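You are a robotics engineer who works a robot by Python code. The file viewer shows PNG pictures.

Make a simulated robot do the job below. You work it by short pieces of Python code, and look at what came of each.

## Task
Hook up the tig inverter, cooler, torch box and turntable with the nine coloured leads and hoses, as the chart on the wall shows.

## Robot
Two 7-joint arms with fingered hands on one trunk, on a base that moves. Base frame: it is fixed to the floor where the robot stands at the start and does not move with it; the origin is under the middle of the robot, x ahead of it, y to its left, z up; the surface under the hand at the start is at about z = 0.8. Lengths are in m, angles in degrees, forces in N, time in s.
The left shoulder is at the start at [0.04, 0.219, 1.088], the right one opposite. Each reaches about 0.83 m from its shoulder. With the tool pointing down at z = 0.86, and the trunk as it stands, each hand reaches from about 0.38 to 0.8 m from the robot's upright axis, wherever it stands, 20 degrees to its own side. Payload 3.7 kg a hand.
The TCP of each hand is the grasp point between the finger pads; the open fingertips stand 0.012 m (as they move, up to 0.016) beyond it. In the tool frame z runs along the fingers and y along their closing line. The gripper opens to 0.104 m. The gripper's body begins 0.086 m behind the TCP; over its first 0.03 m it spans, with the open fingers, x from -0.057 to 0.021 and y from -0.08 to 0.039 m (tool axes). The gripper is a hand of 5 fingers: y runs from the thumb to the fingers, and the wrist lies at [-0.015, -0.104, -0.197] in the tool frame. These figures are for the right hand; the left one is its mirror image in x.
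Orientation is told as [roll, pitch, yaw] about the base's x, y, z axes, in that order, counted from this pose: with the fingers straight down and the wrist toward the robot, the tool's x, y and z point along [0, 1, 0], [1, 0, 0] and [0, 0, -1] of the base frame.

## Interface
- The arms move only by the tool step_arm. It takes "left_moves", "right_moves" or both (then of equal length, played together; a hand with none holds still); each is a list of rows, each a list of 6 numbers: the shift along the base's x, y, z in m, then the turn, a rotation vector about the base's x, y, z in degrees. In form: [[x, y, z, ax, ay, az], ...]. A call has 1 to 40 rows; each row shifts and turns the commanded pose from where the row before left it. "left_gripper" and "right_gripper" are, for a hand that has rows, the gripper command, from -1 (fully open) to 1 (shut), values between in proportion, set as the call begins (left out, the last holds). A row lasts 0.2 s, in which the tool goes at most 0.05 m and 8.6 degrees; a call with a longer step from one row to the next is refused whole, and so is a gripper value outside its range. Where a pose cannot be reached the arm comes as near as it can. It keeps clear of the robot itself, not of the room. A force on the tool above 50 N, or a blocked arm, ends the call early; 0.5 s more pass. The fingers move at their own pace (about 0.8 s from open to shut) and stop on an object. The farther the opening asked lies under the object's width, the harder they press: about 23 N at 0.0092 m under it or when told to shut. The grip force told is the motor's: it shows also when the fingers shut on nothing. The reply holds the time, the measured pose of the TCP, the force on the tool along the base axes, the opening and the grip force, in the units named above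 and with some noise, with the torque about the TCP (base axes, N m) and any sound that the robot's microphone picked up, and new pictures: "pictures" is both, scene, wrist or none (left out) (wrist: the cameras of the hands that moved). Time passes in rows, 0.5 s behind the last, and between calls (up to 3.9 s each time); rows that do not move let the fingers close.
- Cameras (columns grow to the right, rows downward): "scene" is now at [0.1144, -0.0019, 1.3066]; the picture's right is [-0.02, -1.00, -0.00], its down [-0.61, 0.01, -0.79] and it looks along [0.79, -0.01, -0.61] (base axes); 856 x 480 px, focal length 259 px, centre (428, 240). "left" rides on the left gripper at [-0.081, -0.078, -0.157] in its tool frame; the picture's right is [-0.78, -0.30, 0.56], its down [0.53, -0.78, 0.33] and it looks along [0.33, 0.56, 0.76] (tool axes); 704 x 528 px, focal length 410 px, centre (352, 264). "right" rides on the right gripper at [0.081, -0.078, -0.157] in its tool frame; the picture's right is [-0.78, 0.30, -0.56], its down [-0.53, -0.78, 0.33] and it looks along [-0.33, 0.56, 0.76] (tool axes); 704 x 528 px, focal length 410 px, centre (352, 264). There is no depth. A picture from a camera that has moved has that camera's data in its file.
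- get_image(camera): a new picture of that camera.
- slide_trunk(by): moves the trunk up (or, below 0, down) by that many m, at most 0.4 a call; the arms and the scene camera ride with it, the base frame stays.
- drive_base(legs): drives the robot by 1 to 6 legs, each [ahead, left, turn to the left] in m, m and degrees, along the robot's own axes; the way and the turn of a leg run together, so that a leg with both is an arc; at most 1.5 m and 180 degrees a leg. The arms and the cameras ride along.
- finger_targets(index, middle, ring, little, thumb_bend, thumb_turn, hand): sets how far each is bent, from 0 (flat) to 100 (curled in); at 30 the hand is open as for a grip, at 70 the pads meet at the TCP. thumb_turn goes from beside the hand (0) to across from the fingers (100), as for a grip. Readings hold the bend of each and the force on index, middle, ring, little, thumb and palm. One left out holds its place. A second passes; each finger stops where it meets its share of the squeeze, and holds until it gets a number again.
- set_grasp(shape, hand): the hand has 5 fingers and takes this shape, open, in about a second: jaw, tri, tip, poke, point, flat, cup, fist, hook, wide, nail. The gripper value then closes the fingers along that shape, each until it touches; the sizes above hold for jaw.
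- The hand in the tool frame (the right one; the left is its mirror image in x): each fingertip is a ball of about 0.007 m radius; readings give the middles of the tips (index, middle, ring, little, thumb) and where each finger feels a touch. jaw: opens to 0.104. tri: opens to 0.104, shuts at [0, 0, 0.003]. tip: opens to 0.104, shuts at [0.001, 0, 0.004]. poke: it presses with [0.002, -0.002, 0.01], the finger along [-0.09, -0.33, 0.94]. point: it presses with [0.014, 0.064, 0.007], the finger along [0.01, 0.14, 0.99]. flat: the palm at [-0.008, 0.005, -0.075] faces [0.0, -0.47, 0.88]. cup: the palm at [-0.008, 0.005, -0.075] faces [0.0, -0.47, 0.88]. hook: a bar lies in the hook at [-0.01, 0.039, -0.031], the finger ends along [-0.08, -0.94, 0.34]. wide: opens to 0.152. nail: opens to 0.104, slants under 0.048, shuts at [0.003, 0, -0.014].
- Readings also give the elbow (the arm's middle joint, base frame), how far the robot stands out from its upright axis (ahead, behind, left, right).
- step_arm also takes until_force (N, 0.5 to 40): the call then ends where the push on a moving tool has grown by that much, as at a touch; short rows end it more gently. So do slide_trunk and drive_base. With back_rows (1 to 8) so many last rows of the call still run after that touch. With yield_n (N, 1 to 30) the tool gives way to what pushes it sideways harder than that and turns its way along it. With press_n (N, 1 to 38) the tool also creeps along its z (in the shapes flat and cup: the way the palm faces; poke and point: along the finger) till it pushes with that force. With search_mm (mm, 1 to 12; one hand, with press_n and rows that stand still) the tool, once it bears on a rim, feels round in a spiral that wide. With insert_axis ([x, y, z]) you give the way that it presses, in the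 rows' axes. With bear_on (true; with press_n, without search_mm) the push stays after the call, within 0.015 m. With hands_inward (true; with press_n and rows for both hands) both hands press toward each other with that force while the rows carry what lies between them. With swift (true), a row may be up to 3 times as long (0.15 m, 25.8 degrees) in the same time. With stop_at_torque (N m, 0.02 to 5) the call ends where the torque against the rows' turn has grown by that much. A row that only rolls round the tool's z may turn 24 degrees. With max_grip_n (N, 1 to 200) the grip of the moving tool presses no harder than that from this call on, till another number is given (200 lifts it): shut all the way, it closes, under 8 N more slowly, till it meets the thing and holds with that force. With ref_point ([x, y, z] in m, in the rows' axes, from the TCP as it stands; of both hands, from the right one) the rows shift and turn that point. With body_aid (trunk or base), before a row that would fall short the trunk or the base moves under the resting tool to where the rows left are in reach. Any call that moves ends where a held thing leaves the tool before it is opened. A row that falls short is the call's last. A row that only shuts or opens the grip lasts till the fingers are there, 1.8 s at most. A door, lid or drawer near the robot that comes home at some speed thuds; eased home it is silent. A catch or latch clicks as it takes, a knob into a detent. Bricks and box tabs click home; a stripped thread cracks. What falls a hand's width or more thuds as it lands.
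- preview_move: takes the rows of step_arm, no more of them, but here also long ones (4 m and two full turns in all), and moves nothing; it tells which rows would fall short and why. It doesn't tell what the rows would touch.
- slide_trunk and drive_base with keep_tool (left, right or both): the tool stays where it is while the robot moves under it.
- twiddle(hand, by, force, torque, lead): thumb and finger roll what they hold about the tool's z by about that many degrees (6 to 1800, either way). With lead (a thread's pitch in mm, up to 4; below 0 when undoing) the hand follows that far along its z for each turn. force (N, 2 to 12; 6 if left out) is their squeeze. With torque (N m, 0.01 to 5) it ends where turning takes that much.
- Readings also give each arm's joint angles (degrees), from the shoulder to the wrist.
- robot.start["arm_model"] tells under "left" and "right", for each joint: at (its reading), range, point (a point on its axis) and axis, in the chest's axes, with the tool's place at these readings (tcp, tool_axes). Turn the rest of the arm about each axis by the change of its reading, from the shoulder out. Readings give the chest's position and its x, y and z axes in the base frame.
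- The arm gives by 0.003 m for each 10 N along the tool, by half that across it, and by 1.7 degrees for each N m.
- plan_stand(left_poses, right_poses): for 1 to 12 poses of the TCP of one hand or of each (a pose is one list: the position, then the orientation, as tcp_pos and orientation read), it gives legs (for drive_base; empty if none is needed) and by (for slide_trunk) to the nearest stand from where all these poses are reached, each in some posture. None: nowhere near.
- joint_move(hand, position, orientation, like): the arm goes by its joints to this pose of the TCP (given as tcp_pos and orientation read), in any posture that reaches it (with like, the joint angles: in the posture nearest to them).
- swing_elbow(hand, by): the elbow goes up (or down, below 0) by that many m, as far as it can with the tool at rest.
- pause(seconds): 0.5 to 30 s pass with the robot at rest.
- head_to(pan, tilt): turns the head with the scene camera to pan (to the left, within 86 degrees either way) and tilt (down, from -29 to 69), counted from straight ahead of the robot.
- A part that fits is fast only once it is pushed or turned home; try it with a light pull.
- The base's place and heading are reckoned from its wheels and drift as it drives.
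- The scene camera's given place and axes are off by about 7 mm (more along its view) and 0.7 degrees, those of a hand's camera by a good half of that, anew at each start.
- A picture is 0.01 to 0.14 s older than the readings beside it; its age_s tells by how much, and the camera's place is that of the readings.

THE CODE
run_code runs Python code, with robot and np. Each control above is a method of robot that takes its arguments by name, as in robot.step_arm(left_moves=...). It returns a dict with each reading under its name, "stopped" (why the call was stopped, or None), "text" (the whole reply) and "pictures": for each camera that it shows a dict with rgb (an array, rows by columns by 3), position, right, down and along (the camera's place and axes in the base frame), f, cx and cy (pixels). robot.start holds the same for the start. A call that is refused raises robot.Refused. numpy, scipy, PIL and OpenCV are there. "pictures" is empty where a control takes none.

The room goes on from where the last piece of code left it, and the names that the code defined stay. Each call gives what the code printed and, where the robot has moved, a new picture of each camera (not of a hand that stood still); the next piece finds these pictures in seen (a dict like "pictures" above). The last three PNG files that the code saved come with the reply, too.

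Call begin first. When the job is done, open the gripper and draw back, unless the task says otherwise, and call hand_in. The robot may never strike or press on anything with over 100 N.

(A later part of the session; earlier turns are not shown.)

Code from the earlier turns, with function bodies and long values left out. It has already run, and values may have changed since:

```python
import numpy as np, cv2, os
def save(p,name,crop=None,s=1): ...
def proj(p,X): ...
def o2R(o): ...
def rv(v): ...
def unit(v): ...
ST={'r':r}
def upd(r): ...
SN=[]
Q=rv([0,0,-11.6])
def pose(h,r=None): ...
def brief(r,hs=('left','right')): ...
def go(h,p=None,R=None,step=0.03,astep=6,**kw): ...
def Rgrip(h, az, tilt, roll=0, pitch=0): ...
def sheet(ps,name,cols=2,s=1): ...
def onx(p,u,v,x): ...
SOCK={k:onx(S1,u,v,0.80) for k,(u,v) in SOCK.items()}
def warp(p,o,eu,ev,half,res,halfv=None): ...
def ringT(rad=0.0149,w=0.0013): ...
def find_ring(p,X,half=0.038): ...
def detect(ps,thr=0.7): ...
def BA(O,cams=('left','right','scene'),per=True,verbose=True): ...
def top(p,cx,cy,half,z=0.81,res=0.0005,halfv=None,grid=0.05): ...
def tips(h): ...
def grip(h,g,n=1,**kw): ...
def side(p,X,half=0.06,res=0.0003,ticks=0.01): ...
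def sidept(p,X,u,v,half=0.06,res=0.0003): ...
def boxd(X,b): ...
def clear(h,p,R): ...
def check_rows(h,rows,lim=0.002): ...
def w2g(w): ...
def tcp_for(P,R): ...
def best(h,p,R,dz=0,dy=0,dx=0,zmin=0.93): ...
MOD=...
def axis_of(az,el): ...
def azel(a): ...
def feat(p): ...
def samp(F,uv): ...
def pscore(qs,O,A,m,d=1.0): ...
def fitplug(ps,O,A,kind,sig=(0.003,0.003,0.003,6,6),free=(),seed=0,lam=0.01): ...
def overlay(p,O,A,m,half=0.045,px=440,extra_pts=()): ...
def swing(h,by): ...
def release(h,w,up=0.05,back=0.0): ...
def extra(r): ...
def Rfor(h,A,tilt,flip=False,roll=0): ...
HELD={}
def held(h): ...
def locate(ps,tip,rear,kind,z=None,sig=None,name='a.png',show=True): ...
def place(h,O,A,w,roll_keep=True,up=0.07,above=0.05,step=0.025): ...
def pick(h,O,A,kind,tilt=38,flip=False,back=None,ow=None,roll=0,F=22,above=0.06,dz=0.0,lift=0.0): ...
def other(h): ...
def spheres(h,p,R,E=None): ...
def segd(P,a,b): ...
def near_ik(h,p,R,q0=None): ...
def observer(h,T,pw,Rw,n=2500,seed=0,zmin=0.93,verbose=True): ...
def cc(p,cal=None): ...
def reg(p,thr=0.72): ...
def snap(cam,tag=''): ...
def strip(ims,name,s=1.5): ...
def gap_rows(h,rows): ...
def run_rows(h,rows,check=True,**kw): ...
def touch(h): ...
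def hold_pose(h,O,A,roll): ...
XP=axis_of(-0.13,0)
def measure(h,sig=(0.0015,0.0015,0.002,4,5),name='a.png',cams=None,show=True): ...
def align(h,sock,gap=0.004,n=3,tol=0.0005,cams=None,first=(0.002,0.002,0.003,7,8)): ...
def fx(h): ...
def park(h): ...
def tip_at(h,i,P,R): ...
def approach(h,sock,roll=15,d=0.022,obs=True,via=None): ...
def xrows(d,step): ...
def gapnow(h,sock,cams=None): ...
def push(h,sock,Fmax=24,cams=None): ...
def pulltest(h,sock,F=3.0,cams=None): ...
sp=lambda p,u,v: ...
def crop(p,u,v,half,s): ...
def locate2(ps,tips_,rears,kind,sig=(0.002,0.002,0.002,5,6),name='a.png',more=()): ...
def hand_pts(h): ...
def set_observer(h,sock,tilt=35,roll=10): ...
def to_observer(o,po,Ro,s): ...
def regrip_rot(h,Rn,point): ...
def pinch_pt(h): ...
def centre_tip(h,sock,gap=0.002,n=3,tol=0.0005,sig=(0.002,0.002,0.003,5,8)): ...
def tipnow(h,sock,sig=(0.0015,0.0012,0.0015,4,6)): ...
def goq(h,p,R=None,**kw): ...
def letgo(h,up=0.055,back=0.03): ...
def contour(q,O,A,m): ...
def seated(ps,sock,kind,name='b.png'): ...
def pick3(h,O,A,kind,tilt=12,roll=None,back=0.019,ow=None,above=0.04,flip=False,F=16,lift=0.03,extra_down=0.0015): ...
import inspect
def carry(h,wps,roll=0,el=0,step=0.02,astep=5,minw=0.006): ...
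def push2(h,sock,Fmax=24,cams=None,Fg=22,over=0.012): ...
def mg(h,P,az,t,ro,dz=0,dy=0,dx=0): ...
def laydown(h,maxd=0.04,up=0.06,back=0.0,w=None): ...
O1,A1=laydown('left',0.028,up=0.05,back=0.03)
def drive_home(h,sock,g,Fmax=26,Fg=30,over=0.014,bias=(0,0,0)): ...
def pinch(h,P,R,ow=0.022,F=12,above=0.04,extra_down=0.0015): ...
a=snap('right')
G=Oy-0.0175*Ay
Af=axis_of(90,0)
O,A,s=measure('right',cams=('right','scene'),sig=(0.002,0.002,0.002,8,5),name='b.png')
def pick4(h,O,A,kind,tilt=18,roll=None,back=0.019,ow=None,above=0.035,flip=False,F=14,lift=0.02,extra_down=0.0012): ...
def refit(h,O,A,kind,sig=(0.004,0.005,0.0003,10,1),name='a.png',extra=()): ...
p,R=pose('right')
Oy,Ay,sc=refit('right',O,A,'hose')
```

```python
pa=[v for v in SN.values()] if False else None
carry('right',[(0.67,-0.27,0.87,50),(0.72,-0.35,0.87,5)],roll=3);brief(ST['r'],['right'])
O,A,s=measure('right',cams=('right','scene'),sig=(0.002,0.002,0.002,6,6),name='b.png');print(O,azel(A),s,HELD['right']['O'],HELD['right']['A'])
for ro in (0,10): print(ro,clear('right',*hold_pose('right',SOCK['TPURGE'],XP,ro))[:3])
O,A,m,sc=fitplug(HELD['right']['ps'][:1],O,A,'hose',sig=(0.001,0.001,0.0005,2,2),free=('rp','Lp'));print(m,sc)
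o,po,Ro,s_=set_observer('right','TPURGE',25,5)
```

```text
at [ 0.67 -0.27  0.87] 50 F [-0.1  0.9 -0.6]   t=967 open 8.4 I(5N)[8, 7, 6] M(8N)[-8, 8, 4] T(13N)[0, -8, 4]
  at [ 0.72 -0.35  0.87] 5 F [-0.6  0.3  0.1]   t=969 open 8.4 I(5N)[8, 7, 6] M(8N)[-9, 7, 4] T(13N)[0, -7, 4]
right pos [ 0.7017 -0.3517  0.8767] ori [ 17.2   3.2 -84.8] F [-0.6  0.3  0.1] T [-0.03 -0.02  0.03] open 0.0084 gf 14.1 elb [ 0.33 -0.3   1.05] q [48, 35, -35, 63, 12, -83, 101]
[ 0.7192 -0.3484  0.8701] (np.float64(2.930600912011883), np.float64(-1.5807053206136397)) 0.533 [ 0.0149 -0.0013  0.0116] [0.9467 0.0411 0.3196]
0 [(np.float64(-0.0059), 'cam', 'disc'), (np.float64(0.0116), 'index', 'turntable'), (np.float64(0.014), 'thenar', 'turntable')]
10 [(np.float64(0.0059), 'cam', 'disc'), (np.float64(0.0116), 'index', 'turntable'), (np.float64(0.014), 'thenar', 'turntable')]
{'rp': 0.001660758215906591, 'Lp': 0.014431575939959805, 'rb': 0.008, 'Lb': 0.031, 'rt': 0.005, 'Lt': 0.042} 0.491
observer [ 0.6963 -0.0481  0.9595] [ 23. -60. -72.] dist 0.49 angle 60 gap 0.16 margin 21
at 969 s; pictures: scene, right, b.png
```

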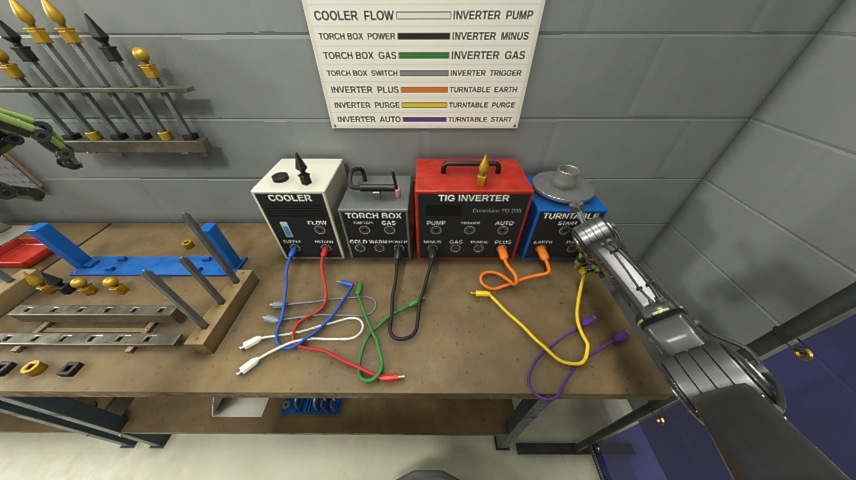

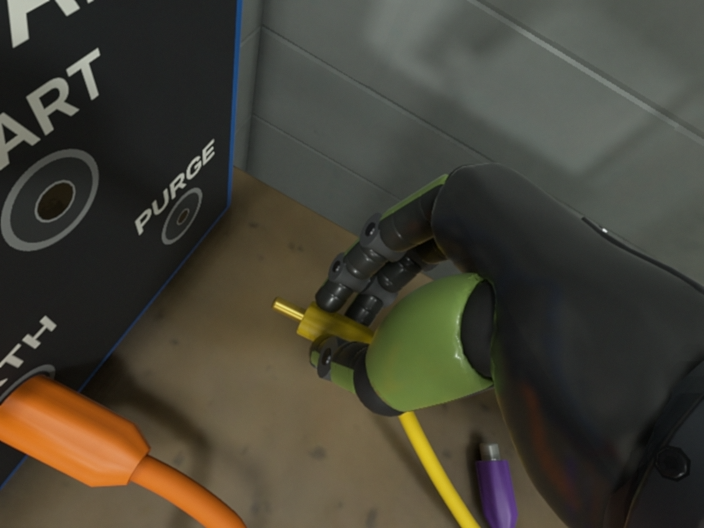

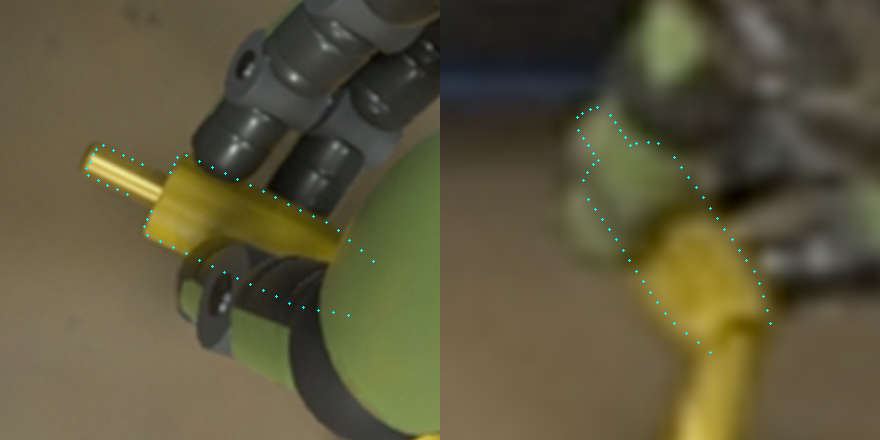

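```python
MOD['gas']=dict(MOD['hose'],rp=0.0026,Lp=0.015);MOD['gas_in']=dict(MOD['gas'],nopin=1);HELD['right']['kind']='gas'
go('left',(0.52,0.38,1.18),o2R([0,-25,-20]),quiet=True)
go('left',(0.60,0.15,1.06),o2R([15,-45,-50]),quiet=True);go('left',po,Ro)
approach('right','TPURGE',roll=16,d=0.02,obs=False)
O,A=tipnow('right','TPURGE',sig=(0.002,0.002,0.003,6,8));print(HELD['right']['O'],HELD['right']['A'])
```

```text
left pos [ 0.6977 -0.0477  0.961 ] ori [ 22.6 -60.2 -72.3] F [-0.1 -0.   0.3] T [ 0.01 -0.03 -0.01] open 0.037 gf 0.0 elb [0.32 0.29 0.98] q [37, 0, -40, 60, -44, 22, 57]
   clearance when home [(np.float64(0.01), 'cam', 'disc'), (np.float64(0.0116), 'index', 'turntable')]
right pos [ 0.746  -0.3709  0.8666] ori [ 19.1  16.1 -87.8] F [-0.4  0.1 -1.4] T [ 0.01 -0.02  0.  ] open 0.0084 gf 14.1 elb [ 0.37 -0.27  1.09] q [60, 28, -30, 34, 20, -70, 92]
   t=979 open 8.4 I(5N)[8, 7, 6] M(8N)[-9, 8, 4] T(13N)[0, -8, 4]
   sock-tip mm [17.8  0.4  2.2] [-0.5 -3. ] 0.606
[0.0131 0.0002 0.0137] [0.9301 0.0599 0.3623]
at 979 s; pictures: scene, right, left, a.png
```

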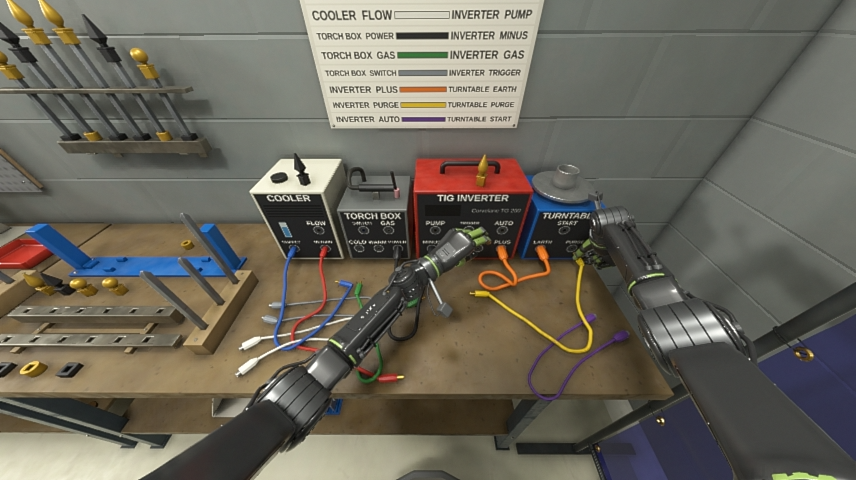

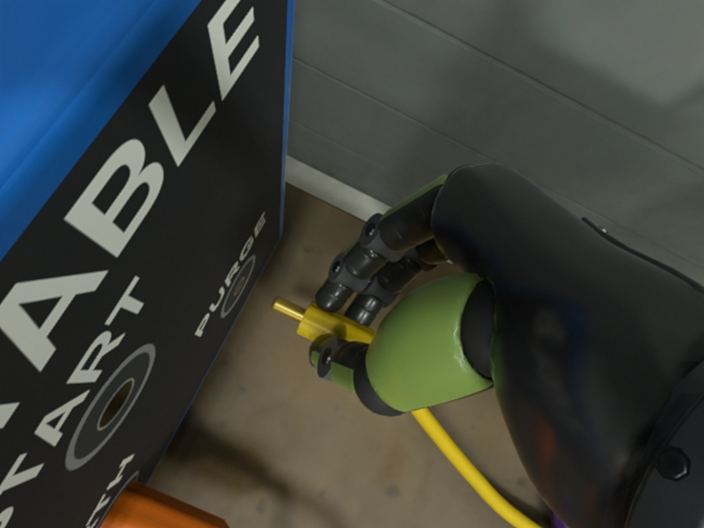

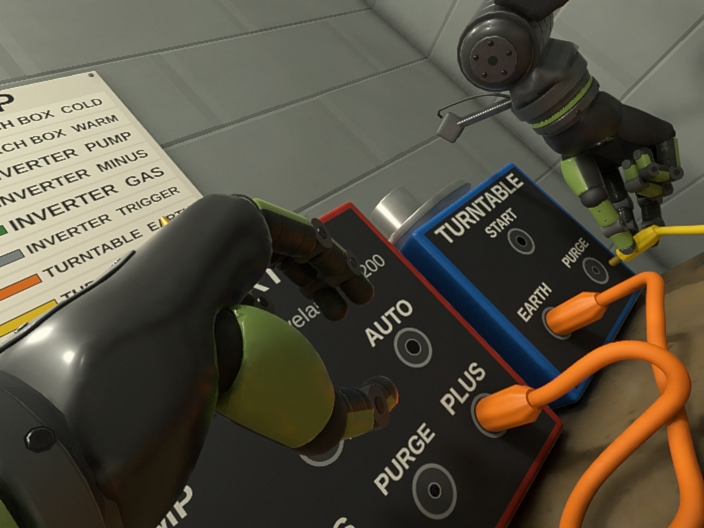

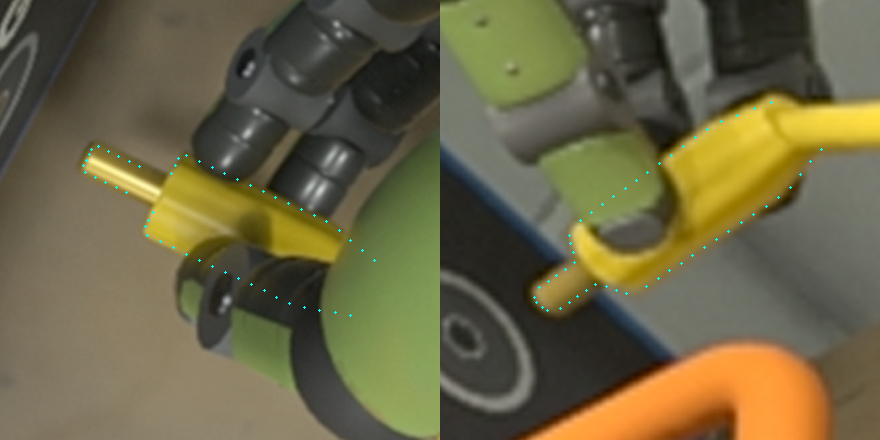

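```python
MOD['gas'].update(Lp=0.016,rb=0.0077);MOD['gas_in']=dict(MOD['gas'],nopin=1)
e,ang=align('right','TPURGE',gap=0.003,first=(0.0015,0.0015,0.002,4,5))
if np.hypot(e[1],e[2])<0.001 and ang<3:
    ok=push2('right','TPURGE',Fmax=17,Fg=20,over=0.006)
```

```text
tip err mm [14.1  0.2  2.4] az,el [ 0.3 -3. ] score 0.58
   tip err mm [ 1.5 -2.3 -0.2] az,el [0.  0.1] score 0.59
   tip err mm [ 0.4 -0.6 -0. ] az,el [ 0.4 -0.7] score 0.577
   tip err mm [-0.1 -0.  -0.2] az,el [ 0.  -0.1] score 0.579
   t=983 open 8.2 I(5N)[9, 6, 6] M(8N)[-9, 8, 4] T(12N)[-2, -7, 4]
   face gap mm [14.8  1.1  2.1] [ 2.9 -2.7] score 0.565
NOT ENTERED
at 983 s; pictures: scene, right, a.png
```

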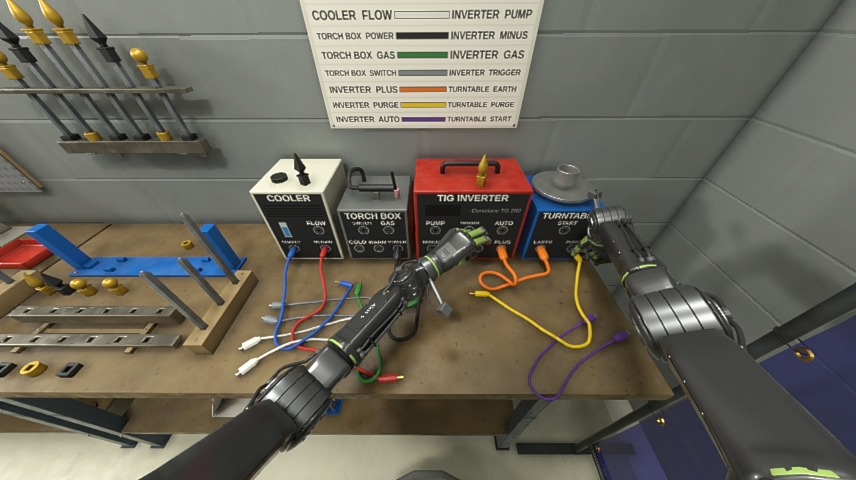

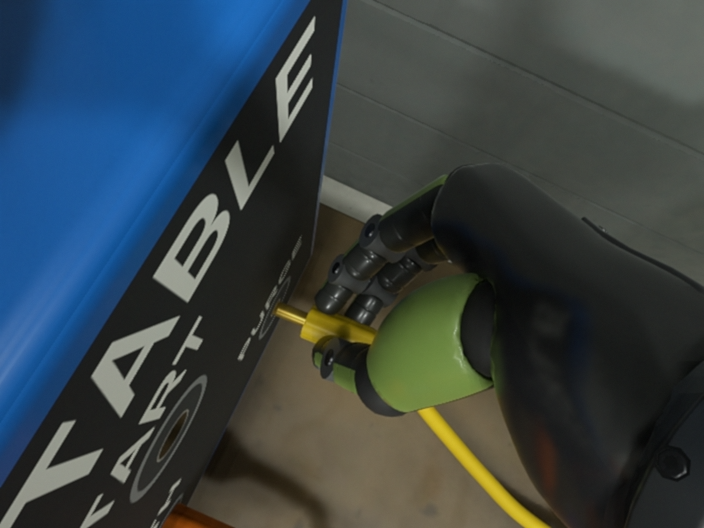

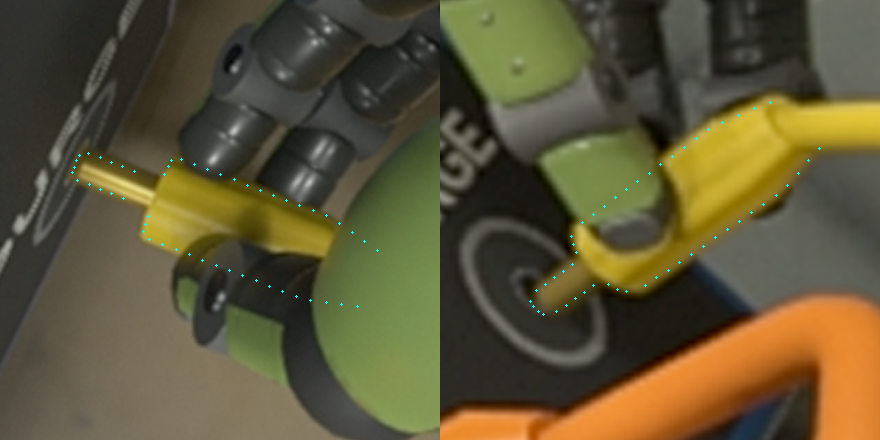

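```python
brief(ST['r'],['right'])
run_rows('right',xrows(-0.007,0.0035)+[[0]*6],check=False,quiet=True)
e,ang=align('right','TPURGE',gap=0.004,first=(0.0015,0.0015,0.002,4,5),n=2)
e,ang=align('right','TPURGE',gap=0.0008,first=(0.001,0.001,0.0015,3,3),n=3,tol=0.0004)
save(strip and sheet([crop(p,*proj(cc(p),SOCK['TPURGE']),30,8) for p in HELD['right']['ps']],'b.png',2) or np.zeros((2,2,3)),'c.png') if False else sheet([crop(p,*proj(cc(p),SOCK['TPURGE']),30,8) for p in HELD['right']['ps']],'b.png',2)
print([(p['rings'],proj(cc(p),SOCK['TPURGE'])) for p in HELD['right']['ps']])
```

```text
right pos [ 0.7635 -0.373   0.8666] ori [ 22.3  16.  -87.3] F [-0.7 -0.   0.2] T [-0.01 -0.01  0.  ] open 0.0082 gf 13.9 elb [ 0.39 -0.25  1.11] q [63, 25, -30, 25, 18, -63, 92]
STOPPED: stopped in row 5 (right hand): the force on the tool changed by as much as was asked; the commanded pose now lies on the row's line, as far along as the tool got
   tip err mm [1.8 0.2 2.9] az,el [ 0.7 -4.9] score 0.57
   tip err mm [ 0.4 -0.3  0.2] az,el [-0.7 -0.4] score 0.568
   tip err mm [ 3.5 -0.2  0.3] az,el [-0.5 -0.4] score 0.584
   tip err mm [ 0.7  0.7 -0.1] az,el [-1.2 -0.8] score 0.572
   tip err mm [-0.1 -0.1  0.4] az,el [0.3 0.2] score 0.579
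   tip err mm [-0.3 -0.   0.2] az,el [0.2 0.2] score 0.574
[(['START'], array([273.4986, 305.3517])), (['AUTO', 'IPURGE', 'START', 'TPURGE'], array([595.6875, 270.1994]))]
at 986 s; pictures: scene, right, a.png, b.png
```

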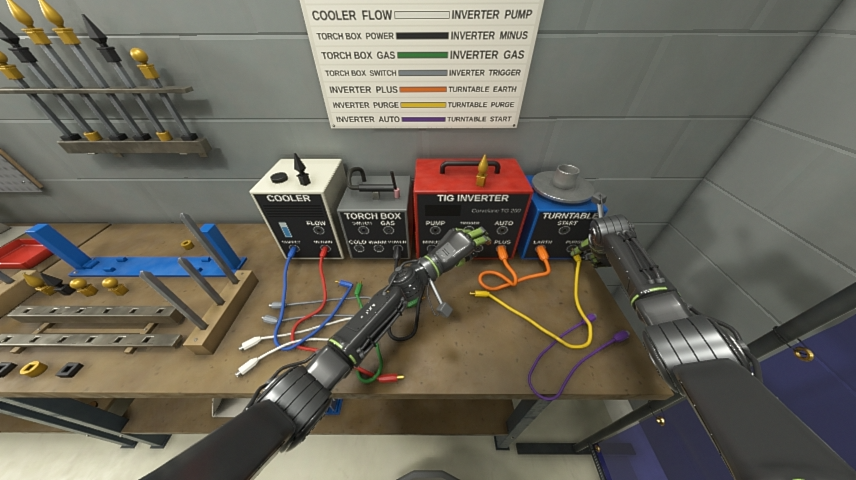

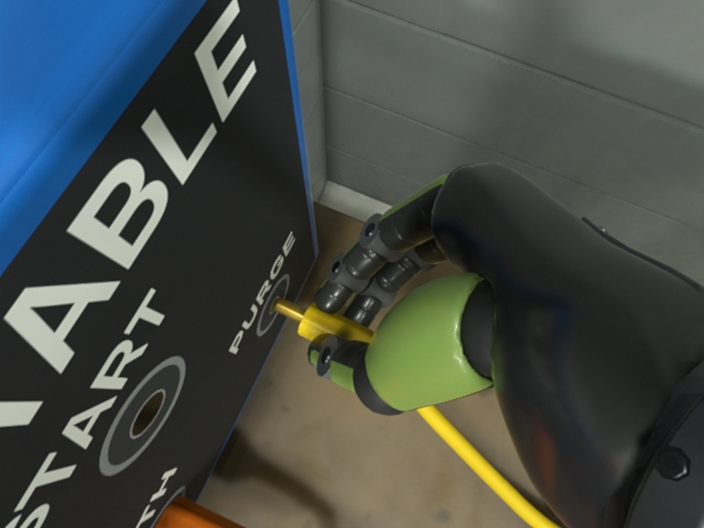

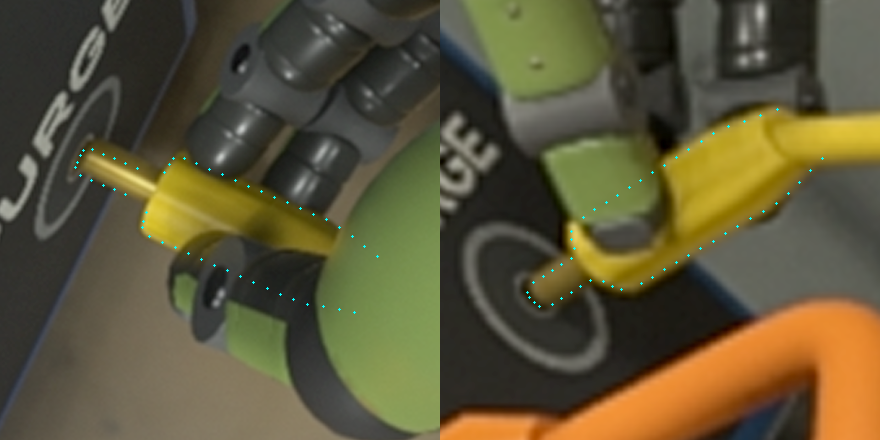

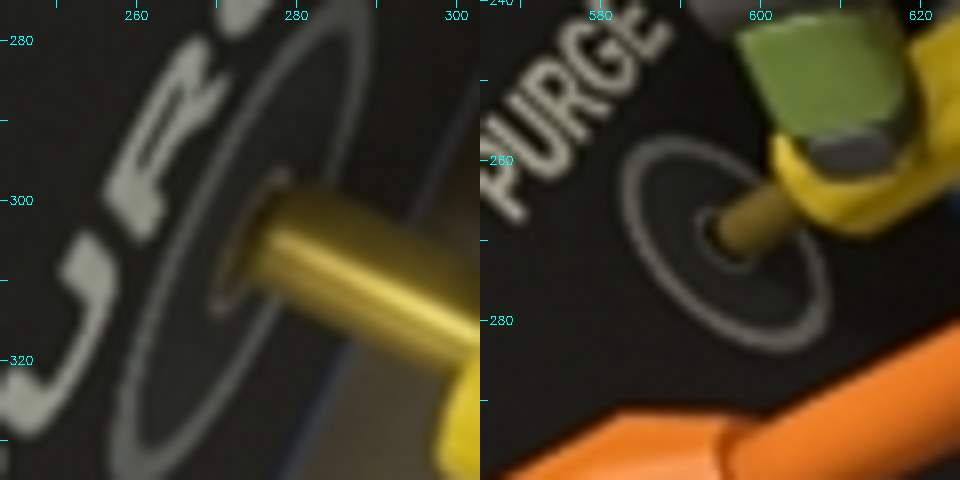

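```python
run_rows('right',[[0.0005,0.0007,0.0002,0,0,0],[0]*6],check=False,quiet=True)
r=run_rows('right',xrows(0.009,0.001),until_force=5,check=False);touch('right')
g=gapnow('right','TPURGE')
if g<0.0125: ok=drive_home('right','TPURGE',g,Fmax=17,Fg=20,over=0.007)
```

```text
right pos [ 0.7712 -0.3711  0.8673] ori [ 28.4  15.6 -85.7] F [-3.2  0.2  1. ] T [-0.03 -0.03  0.01] open 0.0075 gf 13.9 elb [ 0.37 -0.27  1.09] q [58, 28, -28, 34, 18, -61, 96]
   t=989 open 7.5 I(6N)[8, 6, 6] M(9N)[-7, 7, 3] T(14N)[0, -6, 4]
   face gap mm [ 8.1 -1.7 -0.3] [3.  0.1] score 0.501
   +4.5 F [-7.4  0.1  0.9]   t=990 open 7.0 I(7N)[7, 6, 5] M(12N)[-8, 8, 5] T(18N)[-1, -7, 4]
   +7.5 F [-9.   0.2  0.7]   t=991 open 6.7 I(8N)[8, 6, 5] M(14N)[-8, 8, 4] T(21N)[0, -7, 4]
  >> heard: snap
   +10.5 F [-11.6   0.9   1.4]   t=992 open 6.6 I(10N)[9, 6, 7] M(13N)[-7, 8, 5] T(21N)[0, -7, 4]
   face gap mm [ 5.1 -1.1  2.1] [-0.4 -4.3] score 0.399
   snap True
at 992 s; pictures: scene, right, a.png
```

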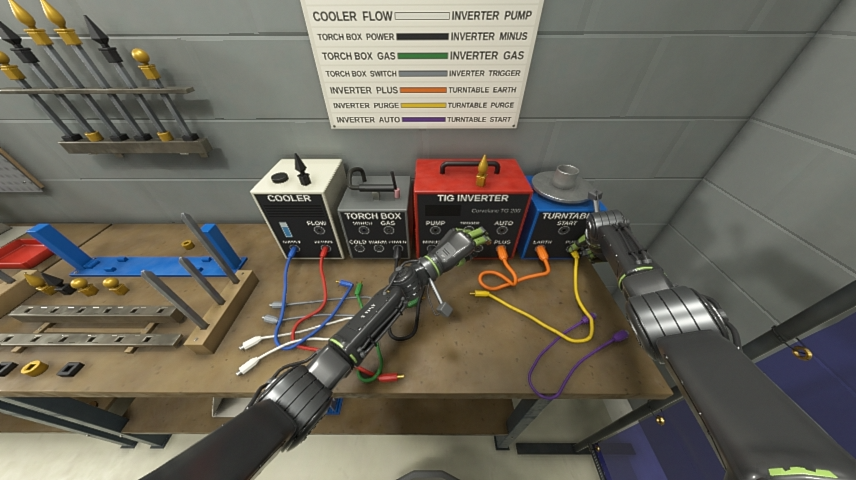

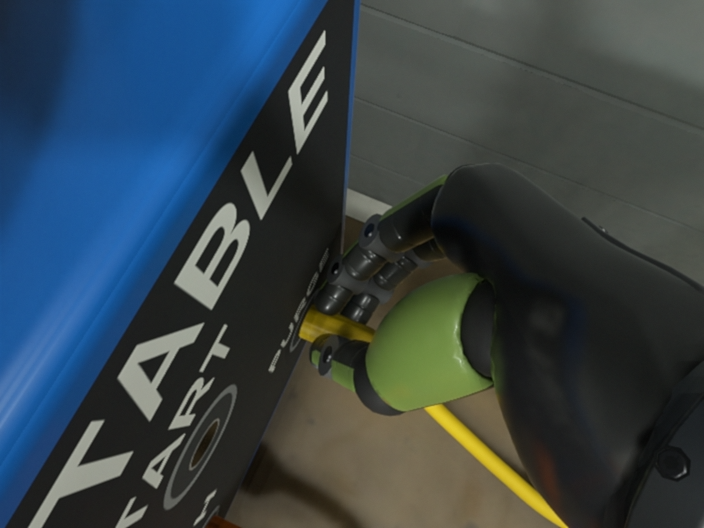

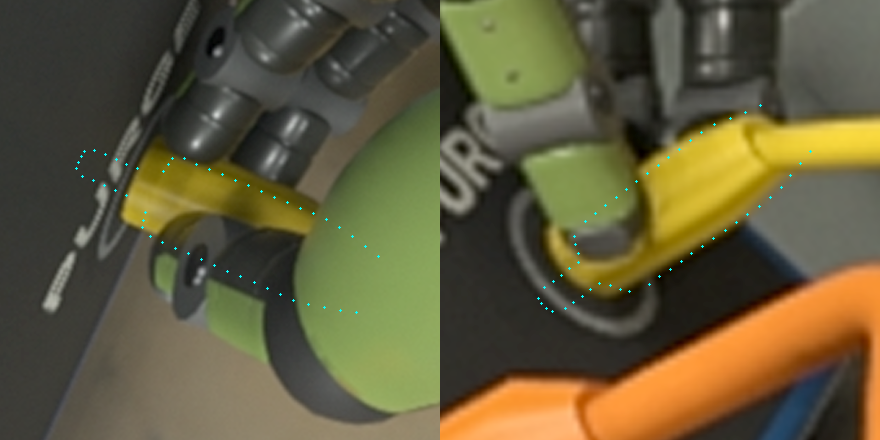

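```python
def finish(h,sock,F=2.5,up=0.055,back=0.03):
    f=fx(h)
    for i in range(10):
        if f[0]>F:break
        run_rows(h,xrows(-float(np.clip((F+0.5-f[0])*0.0004,0.001,0.005)),0.0025),check=False,quiet=True);f=fx(h)
    print('   pull',f.round(1));run_rows(h,xrows(max(f[0],0.5)*0.0005,0.002),check=False,quiet=True)
    letgo(h,up,back);seated([snap(h),snap(other(h))],sock,HELD[h]['kind'])
finish('right','TPURGE')
go('left',(0.60,0.15,1.06),o2R([15,-45,-50]),quiet=True);go('left',(0.58,0.28,1.05),quiet=True)
go('right',(0.66,-0.25,0.96),Rgrip('right',40,20),quiet=True)
go('right',(0.625,-0.105,0.878),Rgrip('right',85,18),g=w2g(0.026))
a=snap('right');save(top(a,0.66,-0.08,0.14,z=0.808,res=0.0004,halfv=0.1),'a.png')
```

```text
pull [ 3.1 -0.1 -1.5]
   TPURGE seated: gap mm [ 0.3 -0.2 -0.2] [-0.1 -1.2] 0.751
right pos [ 0.625  -0.104   0.8753] ori [18.   0.3 -5.1] F [ 0.4  0.4 -0.7] T [0.01 0.   0.  ] open 0.0259 gf 0.1 elb [ 0.27 -0.33  1.03] q [35, 42, -43, 98, 39, -60, 51]
at 1010 s; pictures: scene, right, left, b.png, a.png
```

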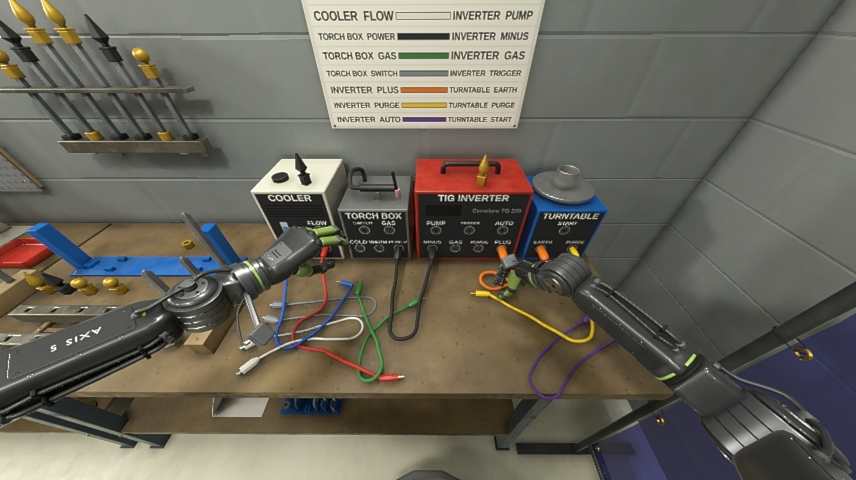

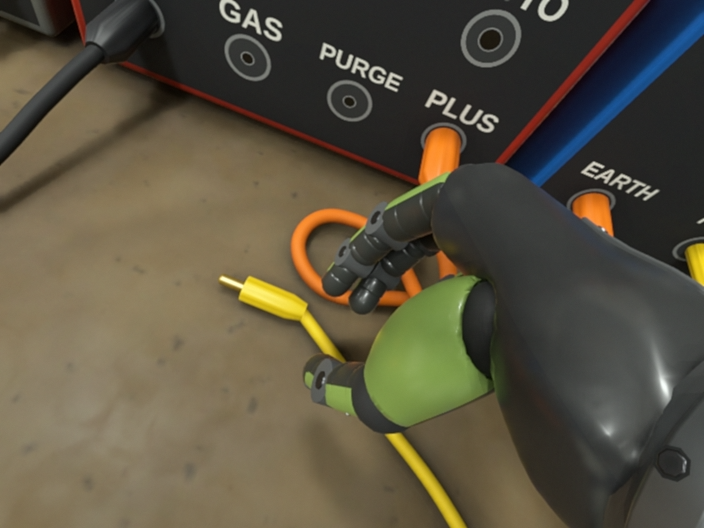

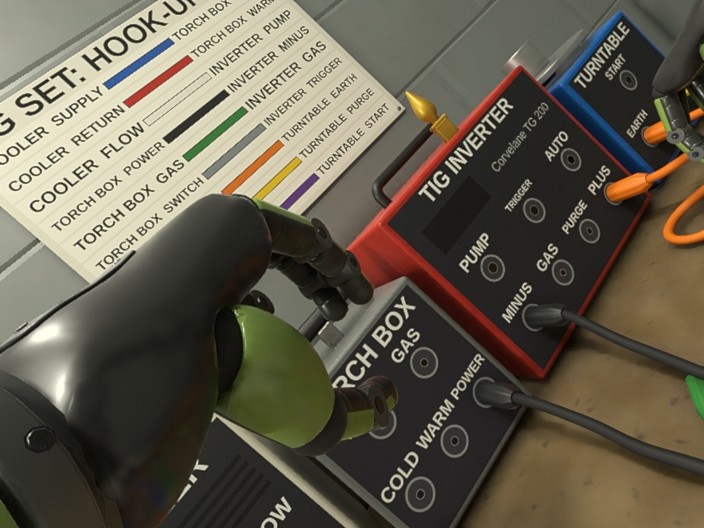

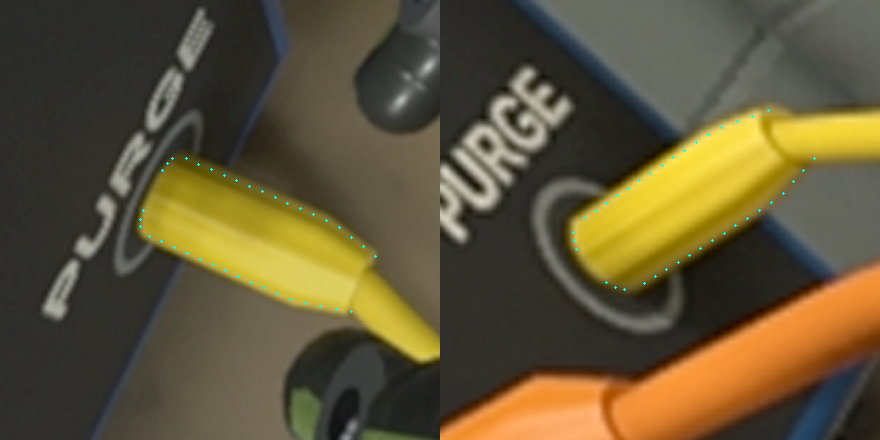

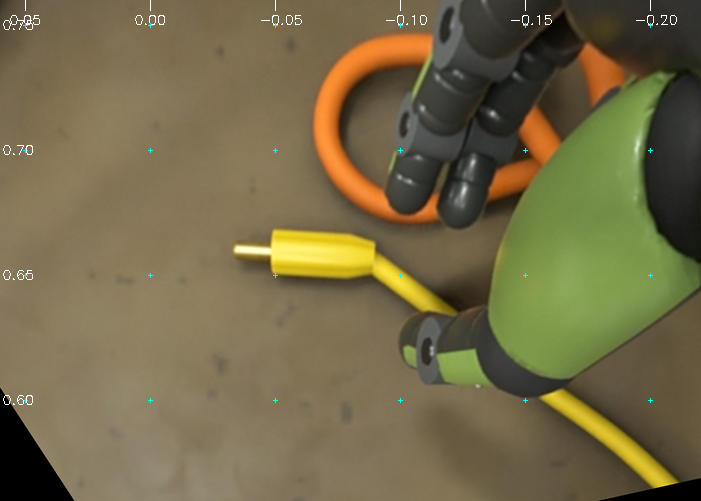

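```python
Oy,Ay=locate([a],(221,279),(304,312),'gas')
pick4('right',Oy,Ay,'gas',tilt=10,back=0.010,F=10,lift=0.006)
carry('right',[(0.645,-0.04,0.826,60),(0.645,-0.035,0.824,35)],roll=-2)
O1,A1=laydown('right',0.024,up=0.04,back=0.025)
Oy,Ay,sc=refit('right',O1,A1,'gas',sig=(0.004,0.005,0.0003,14,1))
```

```text
plug [ 0.6591 -0.0492  0.8077] [87.3 -0.1] score 0.762
   roll -5 down [-0.7 -0.2  2.7] touched TrueTraceback (most recent call last):
  File "code137", line 2, in <module>
    pick4('right',Oy,Ay,'gas',tilt=10,back=0.010,F=10,lift=0.006)
    ~~~~~^^^^^^^^^^^^^^^^^^^^^^^^^^^^^^^^^^^^^^^^^^^^^^^^^^^^^^^^
  File "code130", line 20, in pick4
    r=run_rows(h,[[0,0,-min(extra_down,d+0.0004),0,0,0],[0]*6,[0]*6],check=False,quiet=True)
  File "code45", line 12, in run_rows
    return _run_rows(h,rows,check=check,**kw)
  File "code10", line 34, in run_rows
    if r.get('stopped') and 'until_force' not in kw and 'press_n' not in kw and 'stop_at_torque' not in kw: raise RuntimeError(r['stopped'])
                                                                                                            ^^^^^^^^^^^^^^^^^^^^^^^^^^^^^^^^
RuntimeError: stopped in row 3 (right hand): the held thing left the tool; the commanded pose is now the measured one
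at 1017 s; pictures: scene, right, a.png
```

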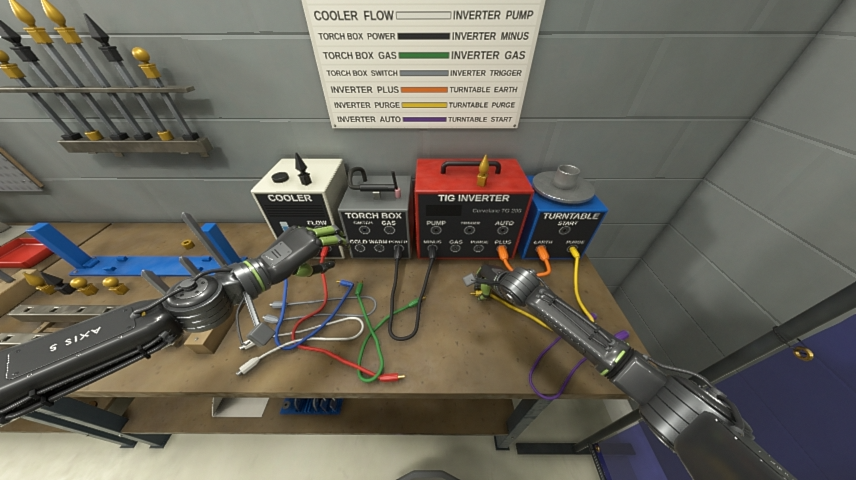

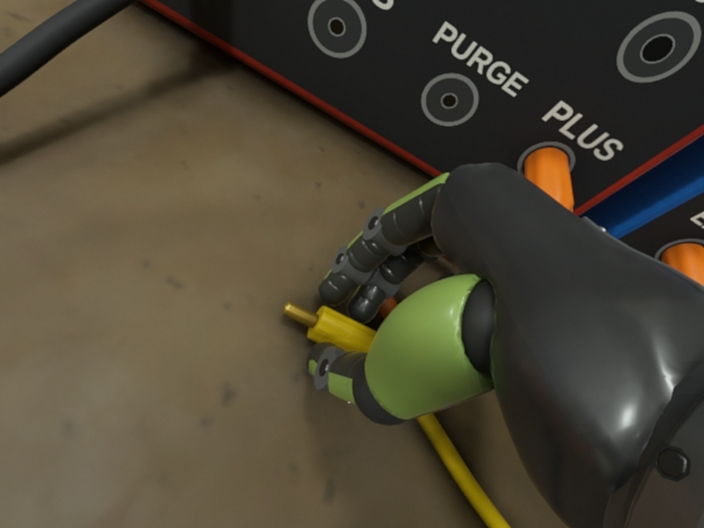

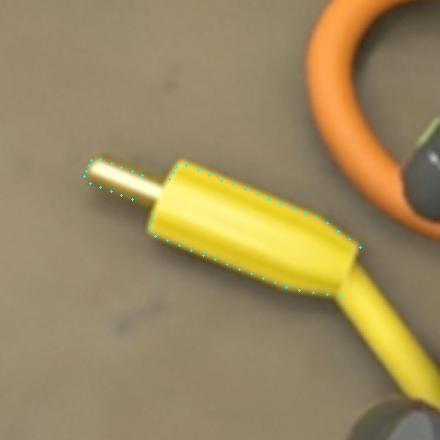

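```python
src=inspect.getsource(pick4).replace("r=run_rows(h,[[0,0,-min(extra_down,d+0.0004),0,0,0],[0]*6,[0]*6],check=False,quiet=True)","r=soft(h,[[0,0,-min(extra_down,d+0.0004),0,0,0],[0]*6,[0]*6])").replace("r=grip(h,w2g(2*m['rb']+0.0025),n=2,max_grip_n=F,quiet=True)","r=soft(h,[[0]*6]*2,g=w2g(2*m['rb']+0.0025),max_grip_n=F)")
def soft(h,rows,**kw):
    try: return run_rows(h,rows,check=False,quiet=True,**kw)
    except RuntimeError as e:
        if 'left the tool' not in str(e): raise
        return ST['r']
PICK4SRC=src;exec(src)
h='right';grip(h,1.0,n=4,max_grip_n=10,quiet=True);touch(h)
p,Rm=pose(h);HELD[h]=dict(O=Rm.T@(Oy-p),A=Rm.T@Ay,kind='gas')
run_rows(h,[[0,0,0.003,0,0,0]]*4,check=False,quiet=True);touch(h)
carry('right',[(0.645,-0.04,0.824,60),(0.645,-0.035,0.822,35)],roll=-2,minw=0.004)
O1,A1=laydown('right',0.024,up=0.04,back=0.025)
Oy,Ay,sc=refit('right',O1,A1,'gas',sig=(0.004,0.005,0.0003,14,1))
```

```text
t=1019 open 11.6 I(5N)[10, 9, 4] M(5N)[-8, 8, 3] T(10N)[0, -8, 4]
   t=1020 open 11.5 I(4N)[8, 8, 5] M(4N)[-8, 8, 3] T(9N)[1, -7, 3]
  at [ 0.645 -0.04   0.824] 60 F [-0.1  0.7 -0.7]   t=1021 open 11.5 I(5N)[9, 8, 5] M(5N)[-8, 8, 3] T(9N)[0, -8, 3]
  at [ 0.645 -0.035  0.822] 35 F [ 0.4 -0.3 -0.7]   t=1023 open 11.5 I(5N)[7, 8, 4] M(5N)[-8, 8, 2] T(9N)[0, -8, 3]
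   laid at [ 0.645 -0.035  0.808] [35. -0.] touched True
   plug [ 0.6428 -0.0326  0.8077] [38.3  0. ] 0.737
at 1027 s; pictures: scene, right, a.png
```

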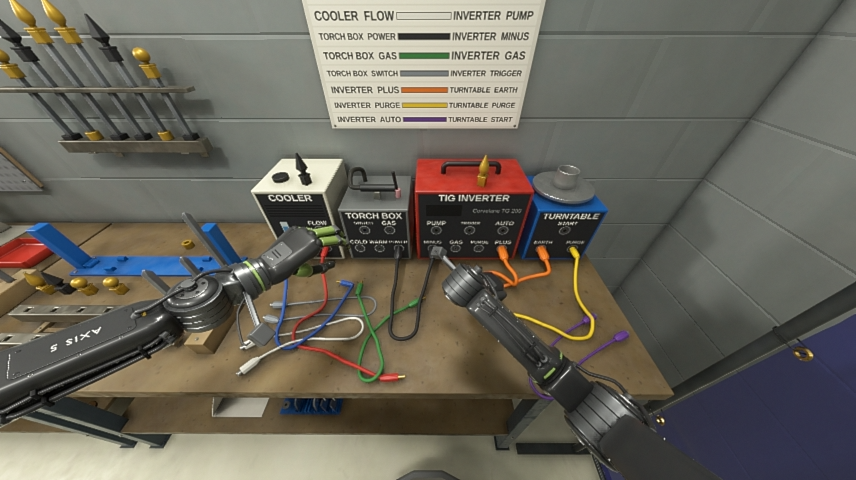

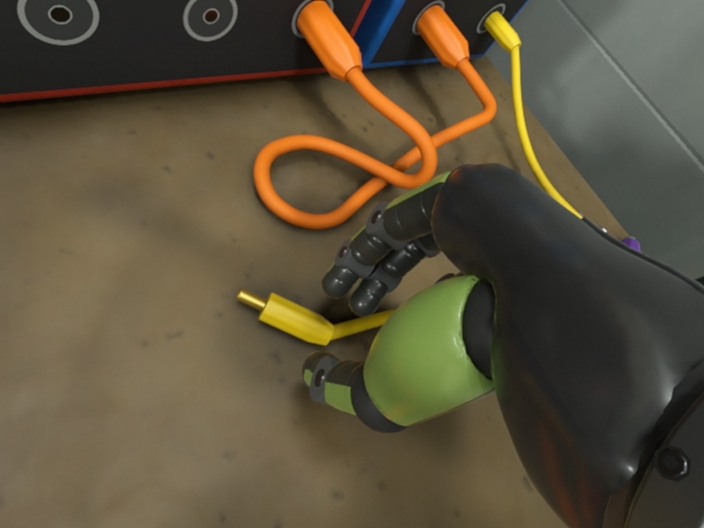

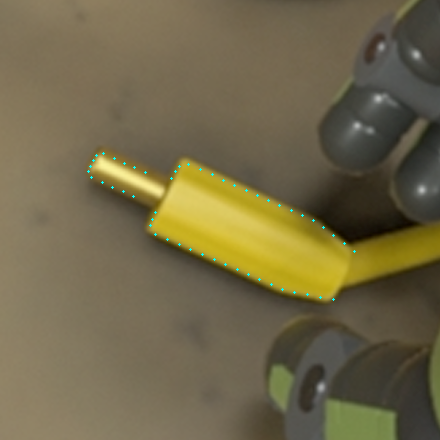

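```python
pick4('right',Oy,Ay,'gas',tilt=22,back=0.0195,F=12,lift=0.02)
o,po,Ro,s_=set_observer('right','IPURGE',28,10)
carry('right',[(0.70,-0.06,0.865,5)],roll=6)
go('left',po+[-0.04,0.02,0.05],Ro,quiet=True);go('left',po,Ro,quiet=True)
p,R=hold_pose('right',SOCK['IPURGE']-0.042*XP,axis_of(0,2),10);go('right',p,R,step=0.015,quiet=True);touch('right')
O,A=tipnow('right','IPURGE',sig=(0.002,0.002,0.003,6,8));print(HELD['right']['O'],HELD['right']['A'])
print(clear('right',*hold_pose('right',SOCK['IPURGE'],XP,10))[:2])
```

```text
roll -8 down [-1.3 -1.5  5.2] touched True  half [-1.4 -1.5  5.1] Fz 3.0 open 0.0179
   shut [ 0.2 -0.8  4.8] F [-0.1 -1.   1.9]   t=1035 open 9.0 I(5N)[8, 7, 6] M(6N)[-8, 8, 4] T(12N)[0, -7, 4]
   t=1036 open 9.1 I(4N)[8, 7, 7] M(7N)[-8, 8, 4] T(11N)[0, -7, 4]
   t=1037 open 9.1 I(4N)[7, 6, 6] M(7N)[-8, 8, 4] T(11N)[-1, -8, 4]
observer [0.7097 0.1846 0.9457] [ 30. -48. -82.] dist 0.43 angle 61 gap 0.11 margin 44
  at [ 0.7   -0.06   0.865] 5 F [ 0.3 -0.  -1.2]   t=1039 open 9.0 I(4N)[7, 6, 6] M(7N)[-9, 8, 4] T(11N)[-2, -8, 4]
   t=1044 open 8.9 I(3N)[8, 6, 6] M(8N)[-8, 8, 4] T(11N)[-1, -7, 4]
   sock-tip mm [23.5 -1.8  1.5] [ 2.5 -0.5] 0.595
[ 0.0179 -0.0011  0.017 ] [ 0.9052 -0.0326  0.4238]
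[(np.float64(-0.0101), 'cam', 'inverter'), (np.float64(0.0183), 'cam', 'fin1')]
at 1044 s; pictures: scene, right, left, a.png
```

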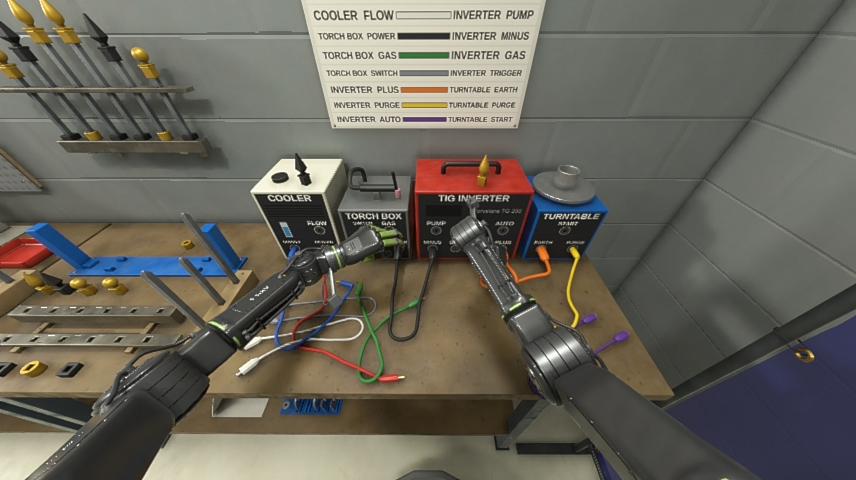

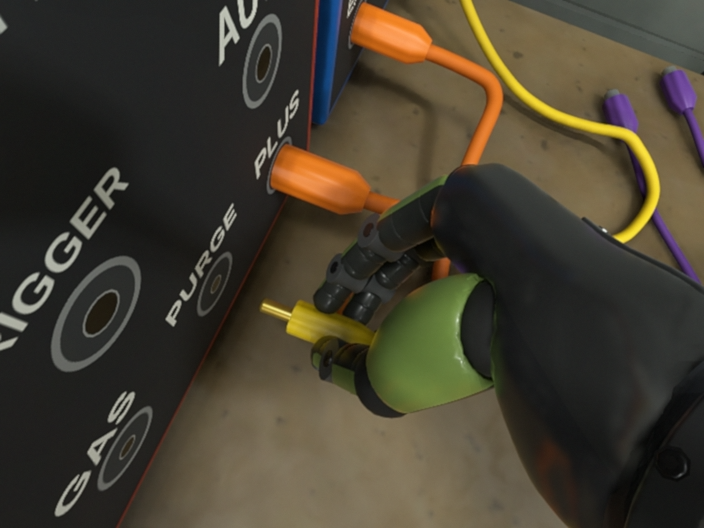

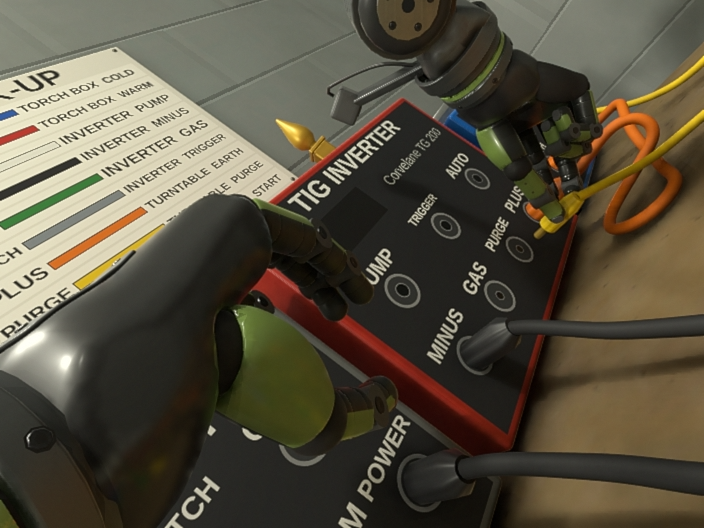

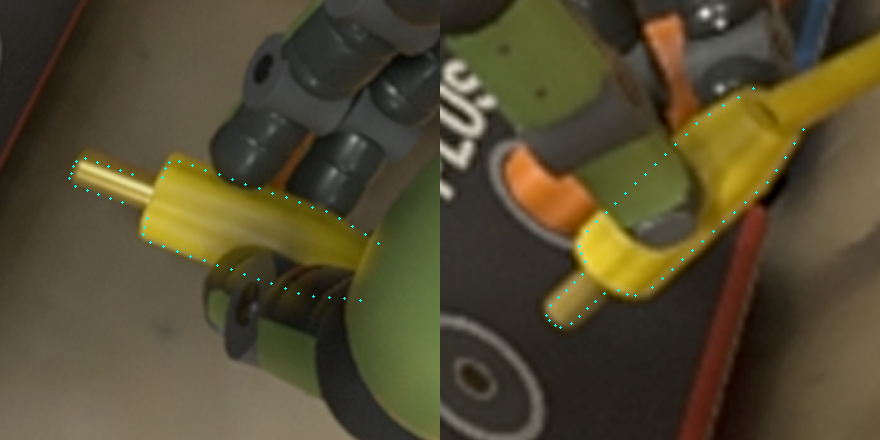

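```python
def align2(h,sock,gap=0.003,n=3,tol=0.0005,cams=None,first=(0.0015,0.0015,0.002,4,5),Ax=XP):
    Lp=MOD[HELD[h]['kind']]['Lp'];tgt=SOCK[sock]-gap*XP
    for i in range(n+1):
        O,A,s=measure(h,sig=first if i==0 else(0.001,0.001,0.0015,3,3),cams=cams);T=O+Lp*A;e=tgt-T
        ax=np.cross(A,Ax);ang=np.degrees(np.arcsin(np.linalg.norm(ax)))
        print('   tip err mm',(e*1000).round(1),'az,el',np.round(azel(A),1),'score',s)
        if i==n or(np.hypot(e[1],e[2])<tol and abs(e[0])<0.0012 and ang<2.0):break
        w=unit(ax)*ang*(ang>1.2);p,R=pose(h);p2=tgt+rv(w)@(p-T)
        k=int(max(1,np.ceil(np.linalg.norm(p2-p)/0.012),np.ceil(ang/4)))
        run_rows(h,[list((p2-p)/k)+list(w/k)]*k+[[0]*6],quiet=True)
    sheet([crop(p,*proj(cc(p),SOCK[sock]),30,7) for p in HELD[h]['ps']],'b.png',2)
    return e,ang
align2('right','IPURGE',gap=0.005,n=1,Ax=axis_of(0,3))
e,ang=align2('right','IPURGE',gap=0.001,n=3,Ax=axis_of(0,3),first=(0.001,0.001,0.0015,3,3));touch('right');print(clear('right',*pose('right'))[:1])
```

```text
tip err mm [18.  -1.8  1.4] az,el [ 3.  -0.1] score 0.607
   tip err mm [-0.2  2.8  0.5] az,el [-2.  3.] score 0.588
   tip err mm [3.9 2.9 0.5] az,el [-2.2  3. ] score 0.59
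   tip err mm [-0.   0.3  0. ] az,el [-0.  3.] score 0.599
   t=1045 open 9.5 I(3N)[7, 6, 5] M(8N)[-7, 8, 4] T(11N)[0, -7, 4]
[(np.float64(0.0178), 'cam', 'inverter')]
at 1045 s; pictures: scene, right, a.png, b.png
```

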